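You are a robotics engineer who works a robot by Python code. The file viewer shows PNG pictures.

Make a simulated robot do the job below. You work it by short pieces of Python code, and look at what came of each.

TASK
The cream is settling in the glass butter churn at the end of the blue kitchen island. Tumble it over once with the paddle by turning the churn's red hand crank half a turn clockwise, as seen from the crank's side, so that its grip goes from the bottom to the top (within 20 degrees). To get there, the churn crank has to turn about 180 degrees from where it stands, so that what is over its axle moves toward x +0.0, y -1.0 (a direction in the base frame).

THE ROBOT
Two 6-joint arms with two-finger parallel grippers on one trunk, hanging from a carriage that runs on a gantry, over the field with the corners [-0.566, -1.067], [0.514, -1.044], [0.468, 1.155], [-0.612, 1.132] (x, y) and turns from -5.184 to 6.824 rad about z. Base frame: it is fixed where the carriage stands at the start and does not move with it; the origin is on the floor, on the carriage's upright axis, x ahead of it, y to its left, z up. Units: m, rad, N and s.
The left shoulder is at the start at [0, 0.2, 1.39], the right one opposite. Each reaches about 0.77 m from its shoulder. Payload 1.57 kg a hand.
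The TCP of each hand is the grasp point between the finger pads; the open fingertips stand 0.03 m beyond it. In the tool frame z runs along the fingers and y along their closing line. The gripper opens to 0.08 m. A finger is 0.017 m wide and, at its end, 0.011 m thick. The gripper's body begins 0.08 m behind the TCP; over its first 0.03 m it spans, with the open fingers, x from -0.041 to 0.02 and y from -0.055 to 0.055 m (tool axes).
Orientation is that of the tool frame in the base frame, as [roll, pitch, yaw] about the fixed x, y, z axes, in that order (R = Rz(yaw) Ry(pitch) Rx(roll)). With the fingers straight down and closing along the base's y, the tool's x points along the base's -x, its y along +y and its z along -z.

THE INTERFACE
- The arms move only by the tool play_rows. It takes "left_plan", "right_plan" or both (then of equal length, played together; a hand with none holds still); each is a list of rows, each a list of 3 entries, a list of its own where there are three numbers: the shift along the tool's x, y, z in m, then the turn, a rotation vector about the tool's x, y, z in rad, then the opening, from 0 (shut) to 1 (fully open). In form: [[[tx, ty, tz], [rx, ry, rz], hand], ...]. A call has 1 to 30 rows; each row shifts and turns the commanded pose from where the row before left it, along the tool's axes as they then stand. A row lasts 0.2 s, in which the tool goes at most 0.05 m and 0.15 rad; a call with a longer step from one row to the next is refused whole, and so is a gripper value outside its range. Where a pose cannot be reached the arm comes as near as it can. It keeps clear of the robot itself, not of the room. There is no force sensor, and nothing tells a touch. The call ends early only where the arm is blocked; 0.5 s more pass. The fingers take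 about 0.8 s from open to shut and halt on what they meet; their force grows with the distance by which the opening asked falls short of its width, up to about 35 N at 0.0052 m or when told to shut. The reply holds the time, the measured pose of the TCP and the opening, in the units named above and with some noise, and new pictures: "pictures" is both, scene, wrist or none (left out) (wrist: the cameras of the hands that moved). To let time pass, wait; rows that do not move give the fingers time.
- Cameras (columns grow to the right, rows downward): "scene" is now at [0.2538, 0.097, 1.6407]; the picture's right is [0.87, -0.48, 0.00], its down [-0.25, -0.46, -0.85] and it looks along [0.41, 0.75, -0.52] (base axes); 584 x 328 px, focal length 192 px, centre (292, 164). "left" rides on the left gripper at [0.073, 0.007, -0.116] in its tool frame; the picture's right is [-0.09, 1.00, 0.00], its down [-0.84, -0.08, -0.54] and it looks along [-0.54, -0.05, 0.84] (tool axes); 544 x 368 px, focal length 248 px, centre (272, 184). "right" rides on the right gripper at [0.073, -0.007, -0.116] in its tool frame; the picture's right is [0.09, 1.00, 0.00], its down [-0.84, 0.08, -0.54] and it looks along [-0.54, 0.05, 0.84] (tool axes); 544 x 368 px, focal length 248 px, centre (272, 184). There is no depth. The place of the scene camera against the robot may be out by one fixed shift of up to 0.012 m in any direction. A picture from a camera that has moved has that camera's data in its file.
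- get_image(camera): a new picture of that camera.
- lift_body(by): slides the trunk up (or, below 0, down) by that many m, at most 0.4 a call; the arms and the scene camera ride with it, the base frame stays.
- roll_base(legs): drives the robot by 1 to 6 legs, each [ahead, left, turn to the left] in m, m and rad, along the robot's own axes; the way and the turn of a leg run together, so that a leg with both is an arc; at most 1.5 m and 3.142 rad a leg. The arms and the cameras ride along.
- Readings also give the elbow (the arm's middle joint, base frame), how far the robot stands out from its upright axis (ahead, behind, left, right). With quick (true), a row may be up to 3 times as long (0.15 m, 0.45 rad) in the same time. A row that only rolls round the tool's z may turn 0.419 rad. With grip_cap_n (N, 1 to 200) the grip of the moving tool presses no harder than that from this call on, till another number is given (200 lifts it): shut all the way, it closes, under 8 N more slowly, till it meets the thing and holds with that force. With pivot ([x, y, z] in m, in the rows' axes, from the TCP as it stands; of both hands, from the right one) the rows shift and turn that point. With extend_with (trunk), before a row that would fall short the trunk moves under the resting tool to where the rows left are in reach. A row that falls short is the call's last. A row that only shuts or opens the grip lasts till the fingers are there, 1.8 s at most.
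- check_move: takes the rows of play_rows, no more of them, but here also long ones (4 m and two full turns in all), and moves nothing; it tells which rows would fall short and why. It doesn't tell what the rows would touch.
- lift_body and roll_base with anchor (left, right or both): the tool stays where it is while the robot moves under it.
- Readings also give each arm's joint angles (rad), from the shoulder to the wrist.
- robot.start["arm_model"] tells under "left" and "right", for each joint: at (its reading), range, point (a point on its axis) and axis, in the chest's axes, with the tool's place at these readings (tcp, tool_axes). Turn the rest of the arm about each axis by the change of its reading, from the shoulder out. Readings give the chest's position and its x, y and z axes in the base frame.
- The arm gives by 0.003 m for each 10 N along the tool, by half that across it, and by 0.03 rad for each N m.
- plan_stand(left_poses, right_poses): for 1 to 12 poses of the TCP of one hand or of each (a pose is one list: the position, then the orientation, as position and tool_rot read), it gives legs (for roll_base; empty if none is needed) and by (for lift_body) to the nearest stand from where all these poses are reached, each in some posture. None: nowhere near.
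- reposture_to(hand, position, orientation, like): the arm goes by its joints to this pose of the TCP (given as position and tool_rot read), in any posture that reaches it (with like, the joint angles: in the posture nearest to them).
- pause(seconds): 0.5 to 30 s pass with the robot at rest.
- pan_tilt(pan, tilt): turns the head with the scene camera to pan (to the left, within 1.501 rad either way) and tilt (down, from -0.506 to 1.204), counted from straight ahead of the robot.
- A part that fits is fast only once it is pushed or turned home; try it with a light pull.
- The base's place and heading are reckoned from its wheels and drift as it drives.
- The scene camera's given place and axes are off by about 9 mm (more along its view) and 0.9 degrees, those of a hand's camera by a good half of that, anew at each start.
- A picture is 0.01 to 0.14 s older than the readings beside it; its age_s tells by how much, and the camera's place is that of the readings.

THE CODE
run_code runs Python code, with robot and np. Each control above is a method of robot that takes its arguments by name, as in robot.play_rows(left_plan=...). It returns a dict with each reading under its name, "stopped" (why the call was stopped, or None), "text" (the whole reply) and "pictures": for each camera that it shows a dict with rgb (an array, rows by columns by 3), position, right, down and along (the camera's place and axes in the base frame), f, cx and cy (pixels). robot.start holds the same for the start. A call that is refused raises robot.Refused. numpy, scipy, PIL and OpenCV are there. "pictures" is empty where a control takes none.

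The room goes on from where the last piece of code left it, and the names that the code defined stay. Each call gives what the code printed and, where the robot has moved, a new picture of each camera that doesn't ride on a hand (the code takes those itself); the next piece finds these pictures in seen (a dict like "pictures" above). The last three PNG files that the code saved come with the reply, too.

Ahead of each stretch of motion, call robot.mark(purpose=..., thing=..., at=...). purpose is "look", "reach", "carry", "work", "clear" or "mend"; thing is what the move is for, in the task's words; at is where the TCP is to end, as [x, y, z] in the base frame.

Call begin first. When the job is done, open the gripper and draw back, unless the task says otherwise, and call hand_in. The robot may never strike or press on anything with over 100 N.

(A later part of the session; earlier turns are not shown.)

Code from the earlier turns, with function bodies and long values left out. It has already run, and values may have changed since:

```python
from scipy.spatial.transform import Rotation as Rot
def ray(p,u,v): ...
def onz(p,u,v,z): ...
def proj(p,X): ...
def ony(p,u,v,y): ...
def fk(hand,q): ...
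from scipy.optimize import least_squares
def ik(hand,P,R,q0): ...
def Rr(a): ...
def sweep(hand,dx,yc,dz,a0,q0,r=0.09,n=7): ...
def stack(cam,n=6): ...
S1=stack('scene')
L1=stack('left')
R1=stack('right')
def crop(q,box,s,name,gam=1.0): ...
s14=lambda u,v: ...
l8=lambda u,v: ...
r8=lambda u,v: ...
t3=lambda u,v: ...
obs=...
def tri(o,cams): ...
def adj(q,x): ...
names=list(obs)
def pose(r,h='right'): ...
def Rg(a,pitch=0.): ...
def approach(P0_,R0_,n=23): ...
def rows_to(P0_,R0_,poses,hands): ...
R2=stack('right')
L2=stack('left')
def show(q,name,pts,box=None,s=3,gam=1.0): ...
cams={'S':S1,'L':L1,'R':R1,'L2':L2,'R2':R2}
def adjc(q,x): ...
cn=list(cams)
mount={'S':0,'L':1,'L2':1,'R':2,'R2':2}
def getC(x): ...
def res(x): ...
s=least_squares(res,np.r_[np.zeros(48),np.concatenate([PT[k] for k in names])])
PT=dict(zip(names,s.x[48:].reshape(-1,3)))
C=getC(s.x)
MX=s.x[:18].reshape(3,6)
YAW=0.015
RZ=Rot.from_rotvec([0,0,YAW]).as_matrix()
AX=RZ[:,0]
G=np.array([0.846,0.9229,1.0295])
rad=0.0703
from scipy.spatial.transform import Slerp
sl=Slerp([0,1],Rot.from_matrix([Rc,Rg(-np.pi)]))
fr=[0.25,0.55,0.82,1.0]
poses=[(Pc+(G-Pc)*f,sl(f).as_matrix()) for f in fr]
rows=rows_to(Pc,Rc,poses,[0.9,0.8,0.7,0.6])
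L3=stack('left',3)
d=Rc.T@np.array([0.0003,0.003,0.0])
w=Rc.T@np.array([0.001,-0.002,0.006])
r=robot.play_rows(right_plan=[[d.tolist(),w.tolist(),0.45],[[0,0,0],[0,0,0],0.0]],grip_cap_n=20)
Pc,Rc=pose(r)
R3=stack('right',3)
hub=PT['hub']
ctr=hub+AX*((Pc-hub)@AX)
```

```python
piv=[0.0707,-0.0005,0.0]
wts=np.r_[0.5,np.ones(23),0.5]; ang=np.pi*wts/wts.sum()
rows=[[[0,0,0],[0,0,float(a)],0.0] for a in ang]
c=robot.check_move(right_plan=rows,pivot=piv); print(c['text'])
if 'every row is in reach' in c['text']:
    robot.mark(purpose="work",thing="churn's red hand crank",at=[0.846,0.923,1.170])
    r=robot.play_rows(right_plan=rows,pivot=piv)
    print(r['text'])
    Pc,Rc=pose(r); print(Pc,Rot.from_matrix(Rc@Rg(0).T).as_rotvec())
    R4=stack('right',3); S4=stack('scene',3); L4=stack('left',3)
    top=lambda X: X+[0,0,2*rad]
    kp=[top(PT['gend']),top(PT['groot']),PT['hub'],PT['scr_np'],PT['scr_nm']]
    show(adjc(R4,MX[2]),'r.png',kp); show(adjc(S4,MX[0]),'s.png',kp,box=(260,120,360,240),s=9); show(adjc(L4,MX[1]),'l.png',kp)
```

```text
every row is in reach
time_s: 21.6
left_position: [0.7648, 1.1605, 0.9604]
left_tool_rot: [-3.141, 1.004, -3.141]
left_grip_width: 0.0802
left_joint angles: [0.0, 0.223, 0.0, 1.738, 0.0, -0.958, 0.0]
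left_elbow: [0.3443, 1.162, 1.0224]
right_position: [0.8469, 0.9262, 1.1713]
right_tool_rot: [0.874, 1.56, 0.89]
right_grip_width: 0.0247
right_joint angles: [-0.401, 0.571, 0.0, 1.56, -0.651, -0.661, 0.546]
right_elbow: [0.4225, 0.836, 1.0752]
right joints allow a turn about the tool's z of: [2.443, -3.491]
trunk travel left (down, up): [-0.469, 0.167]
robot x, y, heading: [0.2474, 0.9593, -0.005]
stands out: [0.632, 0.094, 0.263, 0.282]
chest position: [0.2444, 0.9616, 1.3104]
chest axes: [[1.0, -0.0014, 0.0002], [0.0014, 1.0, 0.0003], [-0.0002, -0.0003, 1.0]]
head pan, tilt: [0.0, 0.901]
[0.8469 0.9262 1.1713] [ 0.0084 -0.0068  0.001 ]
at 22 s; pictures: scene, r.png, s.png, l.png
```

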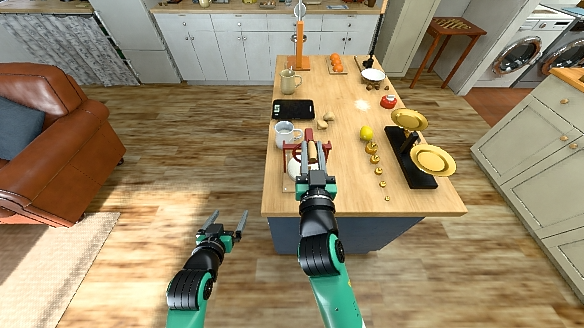

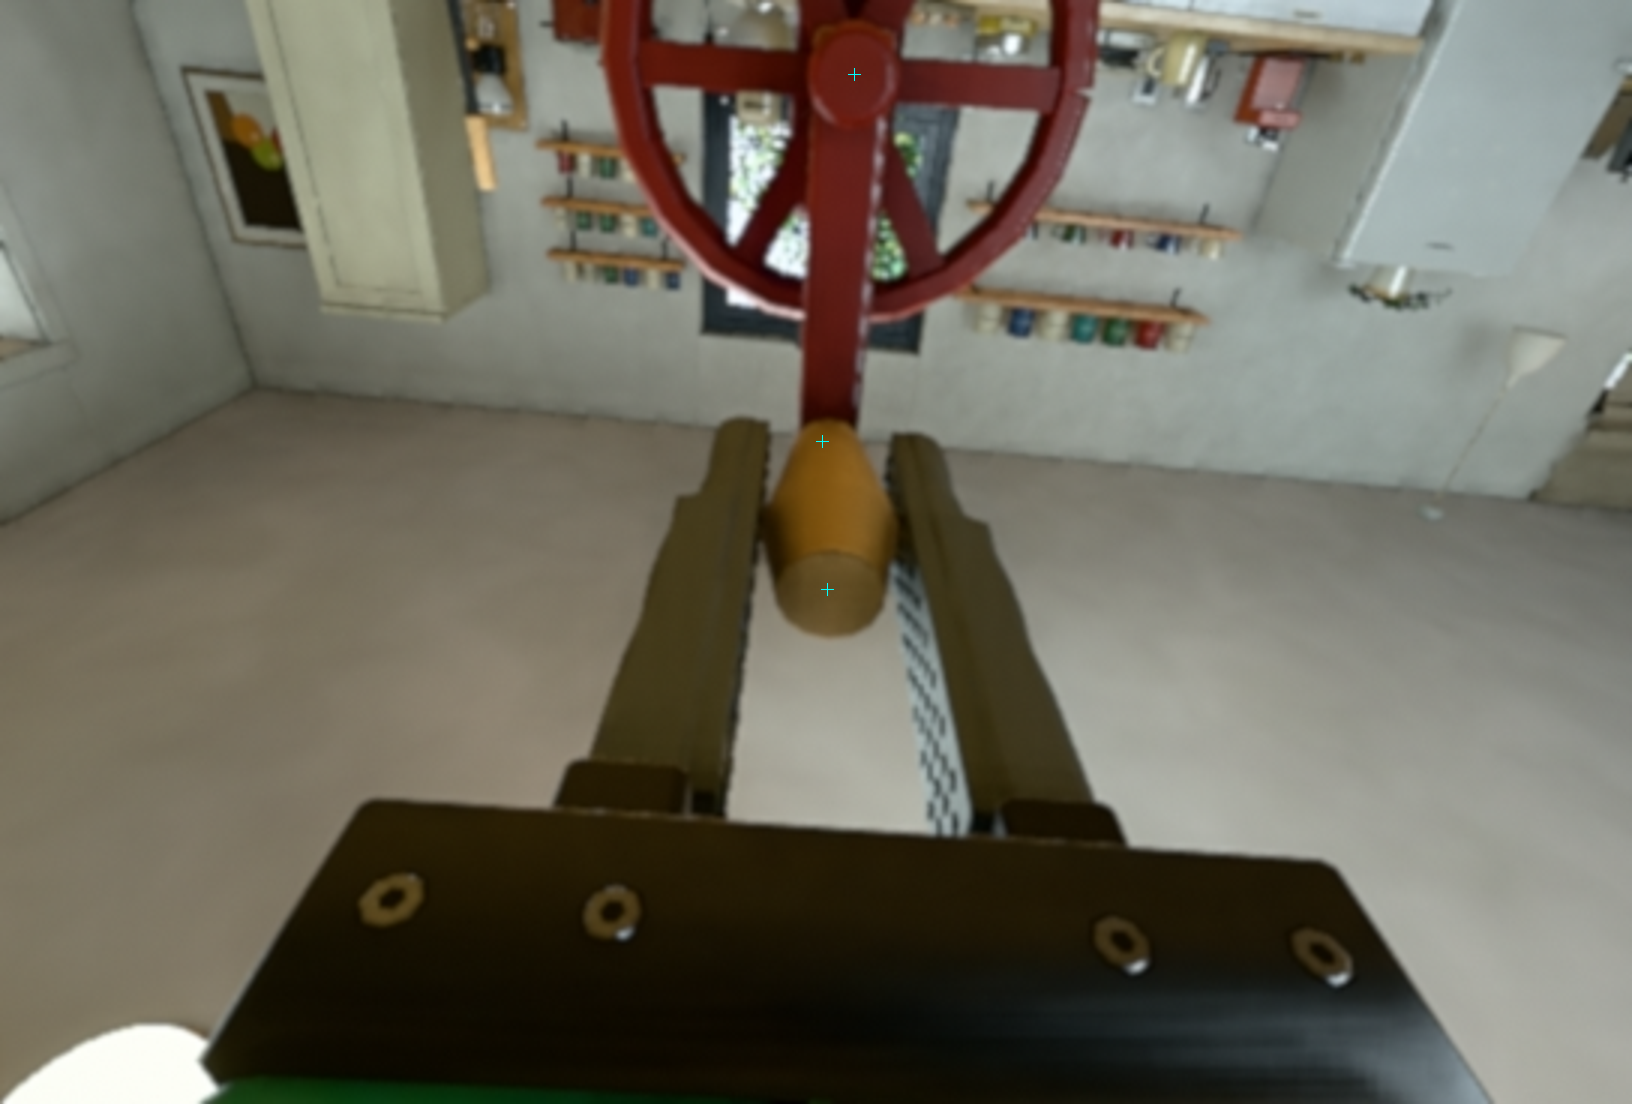

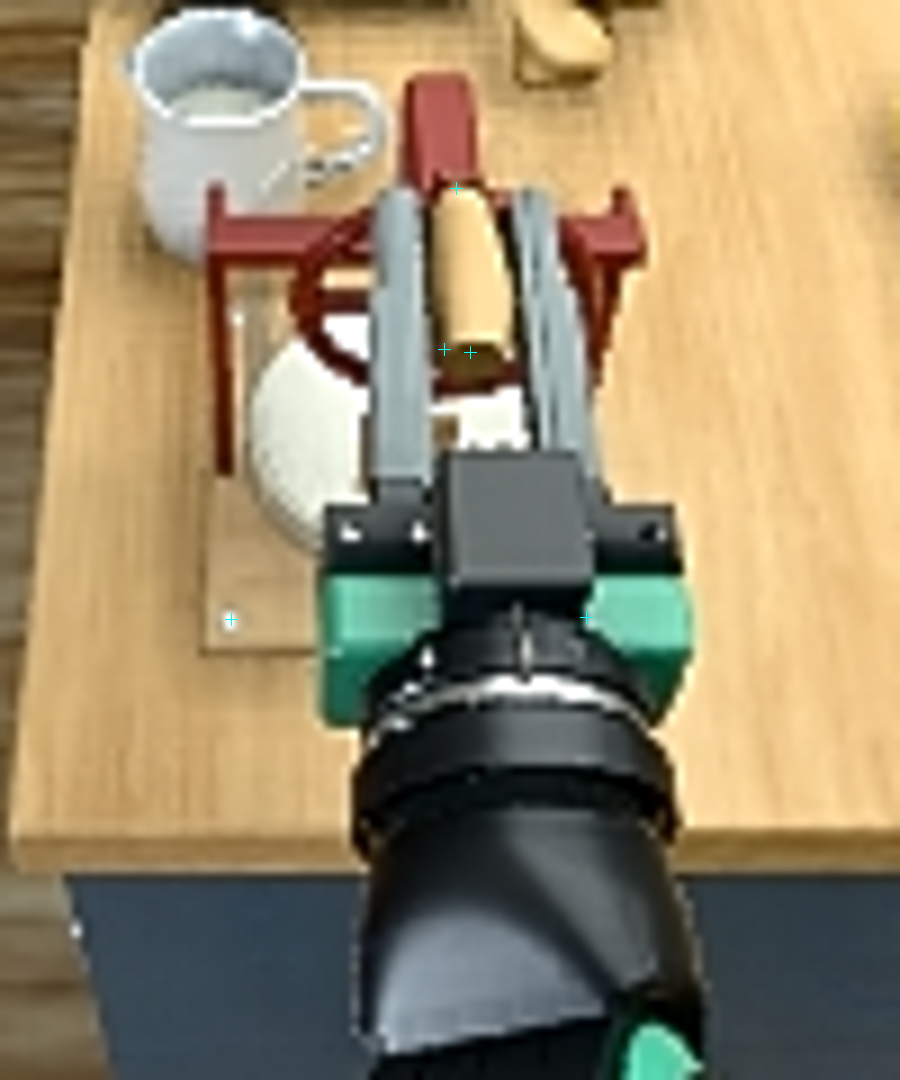

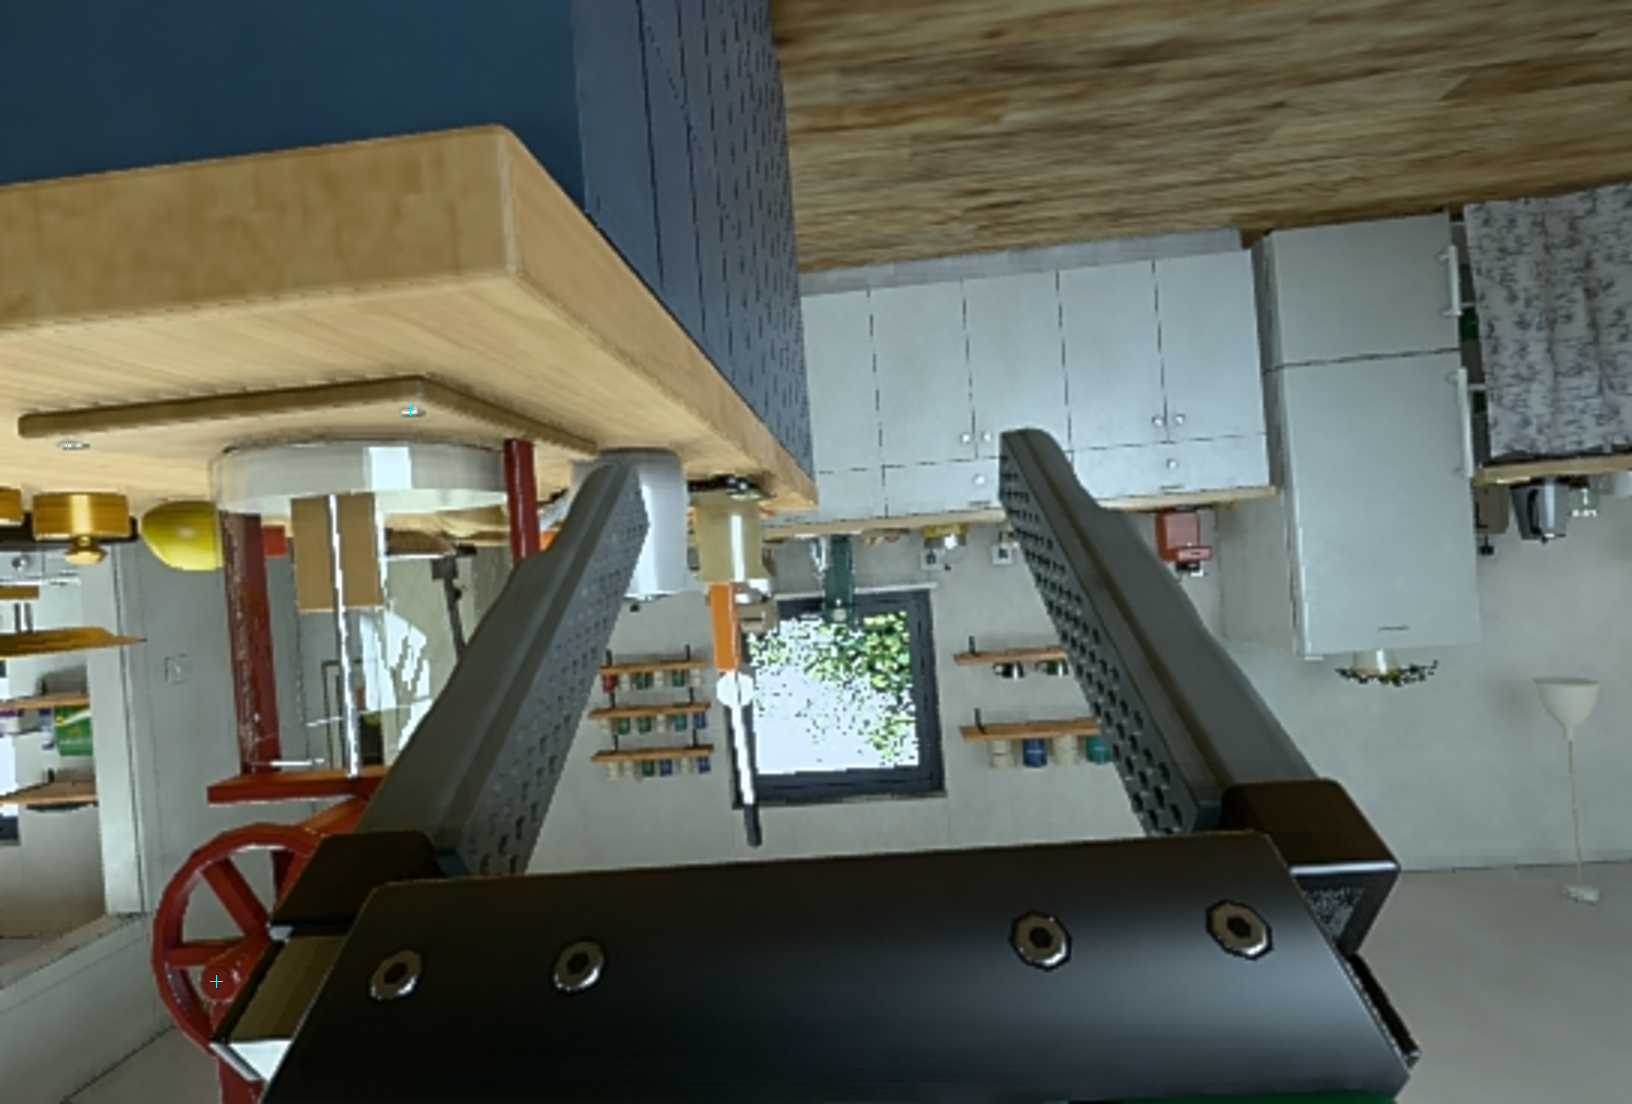

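```python
rows=[[[0,0,0],[0,0,0],0.7],[[0,0,-0.02],[0,0,0],0.85],[[0,0,-0.035],[0,0,0],1.0],[[0.012,0,-0.035],[0,0,0],1.0],[[0.02,0,-0.03],[0,0,0],1.0]]
c=robot.check_move(right_plan=rows); print(c['text'])
if 'every row is in reach' in c['text']:
    robot.mark(purpose="clear",thing="churn's red hand crank",at=(Pc+Rc@[0.032,0,-0.12]).round(3).tolist())
    r=robot.play_rows(right_plan=rows); print(r['text'])
    R5=stack('right',3); S5=stack('scene',3)
    show(adjc(R5,MX[2]),'r.png',kp); show(adjc(S5,MX[0]),'s.png',kp,box=(240,90,470,240),s=6)
```

```text
every row is in reach
time_s: 23.6
left_position: [0.7648, 1.1602, 0.9605]
left_tool_rot: [-3.141, 1.004, -3.141]
left_grip_width: 0.0802
left_joint angles: [0.0, 0.225, 0.0, 1.738, 0.0, -0.958, 0.0]
left_elbow: [0.3443, 1.162, 1.0224]
right_position: [0.7239, 0.9226, 1.1396]
right_tool_rot: [1.415, 1.567, 1.432]
right_grip_width: 0.0798
right_joint angles: [-0.55, 0.201, 0.0, 2.033, -0.761, -0.822, 0.579]
right_elbow: [0.3249, 0.8116, 1.0189]
right joints allow a turn about the tool's z of: [2.443, -3.491]
trunk travel left (down, up): [-0.469, 0.167]
robot x, y, heading: [0.2475, 0.9593, -0.005]
stands out: [0.55, 0.094, 0.263, 0.286]
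chest position: [0.2444, 0.9614, 1.3104]
chest axes: [[1.0, -0.0014, 0.0001], [0.0014, 1.0, 0.0], [-0.0001, 0.0, 1.0]]
head pan, tilt: [0.0, 0.901]
at 24 s; pictures: scene, r.png, s.png
```

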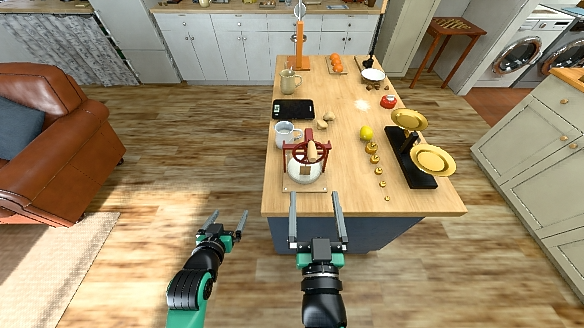

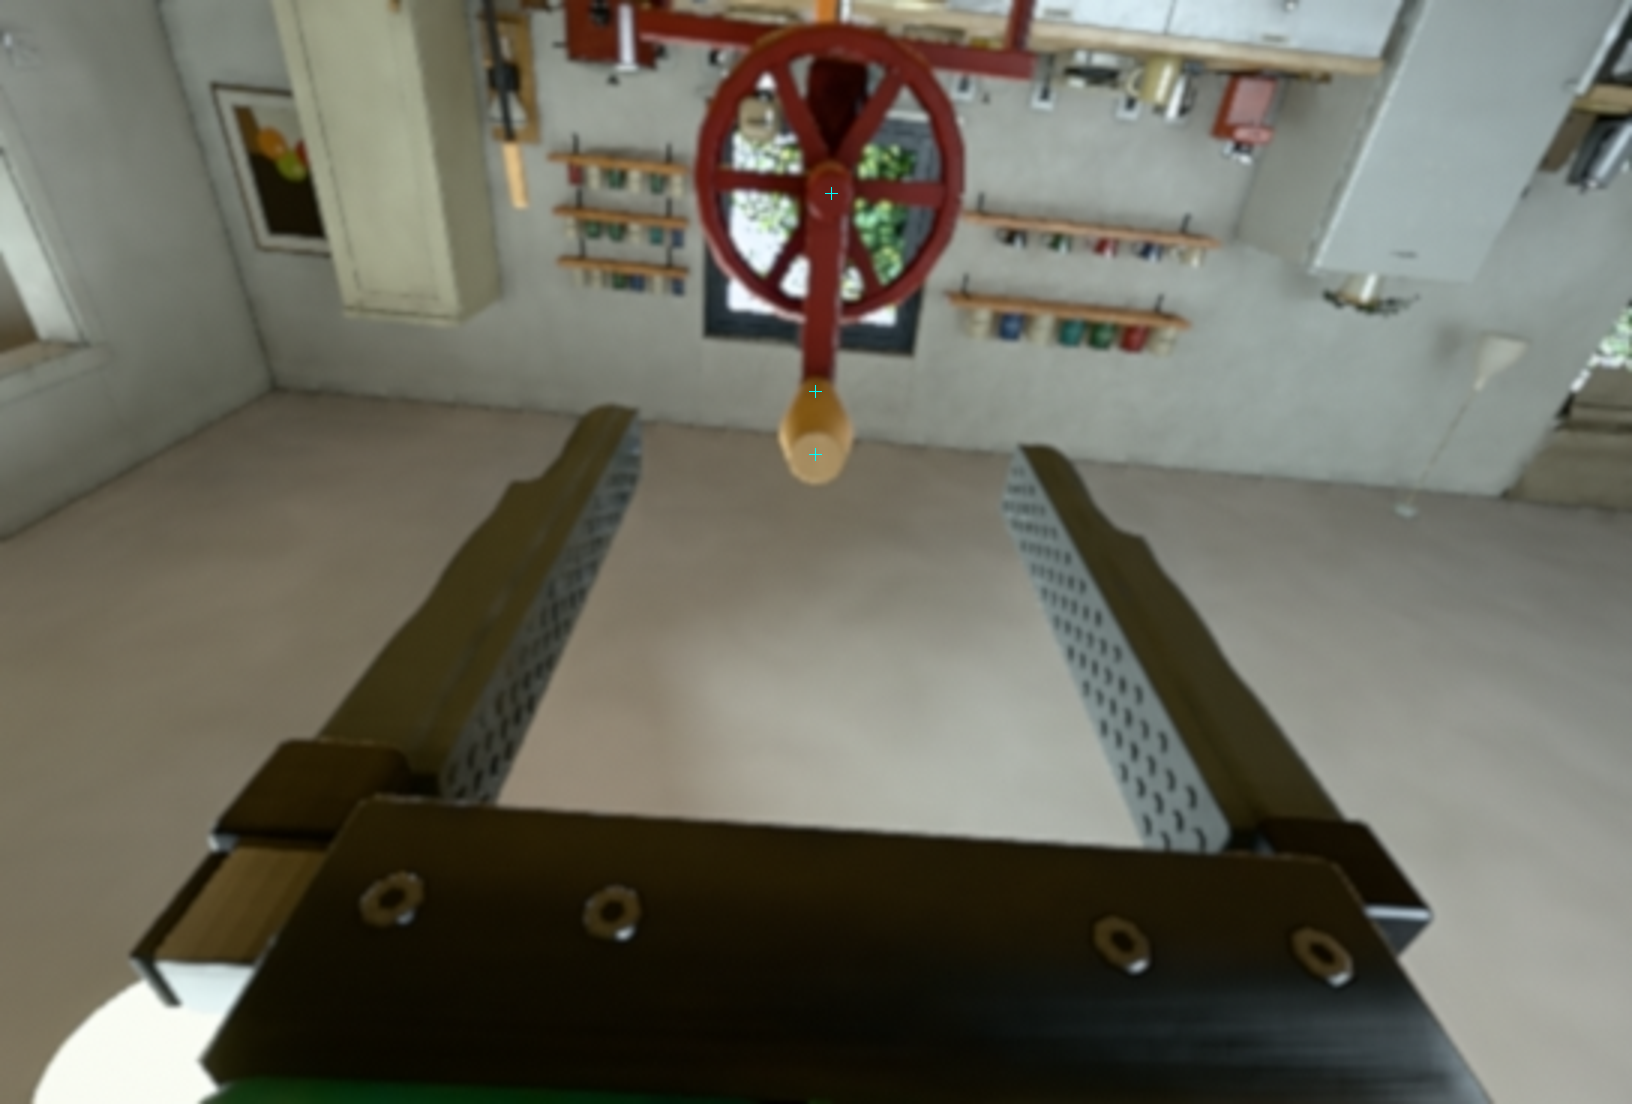

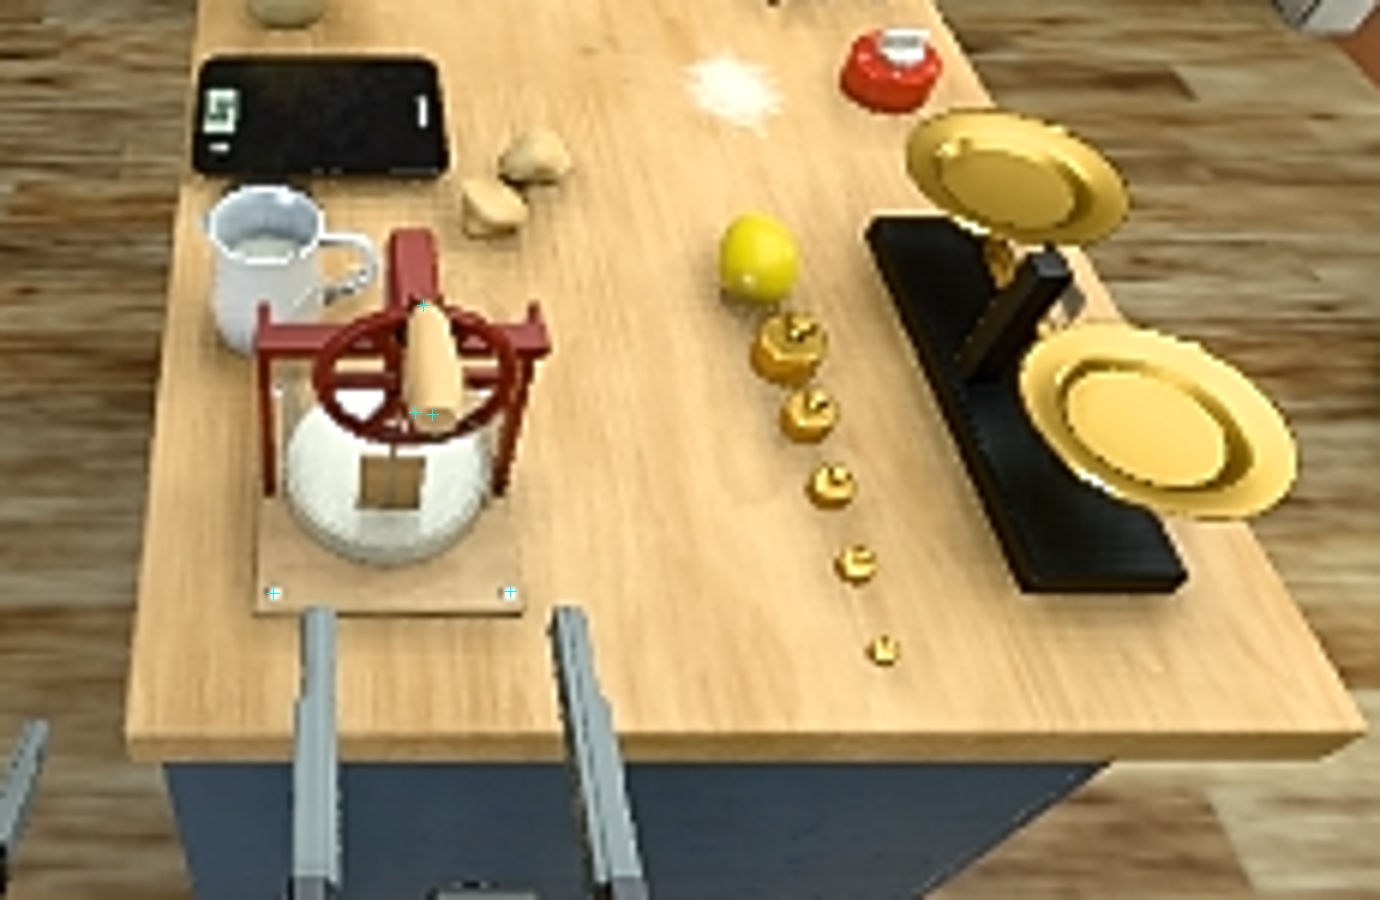

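Request:
hand_in()

```text
Handed in.
```

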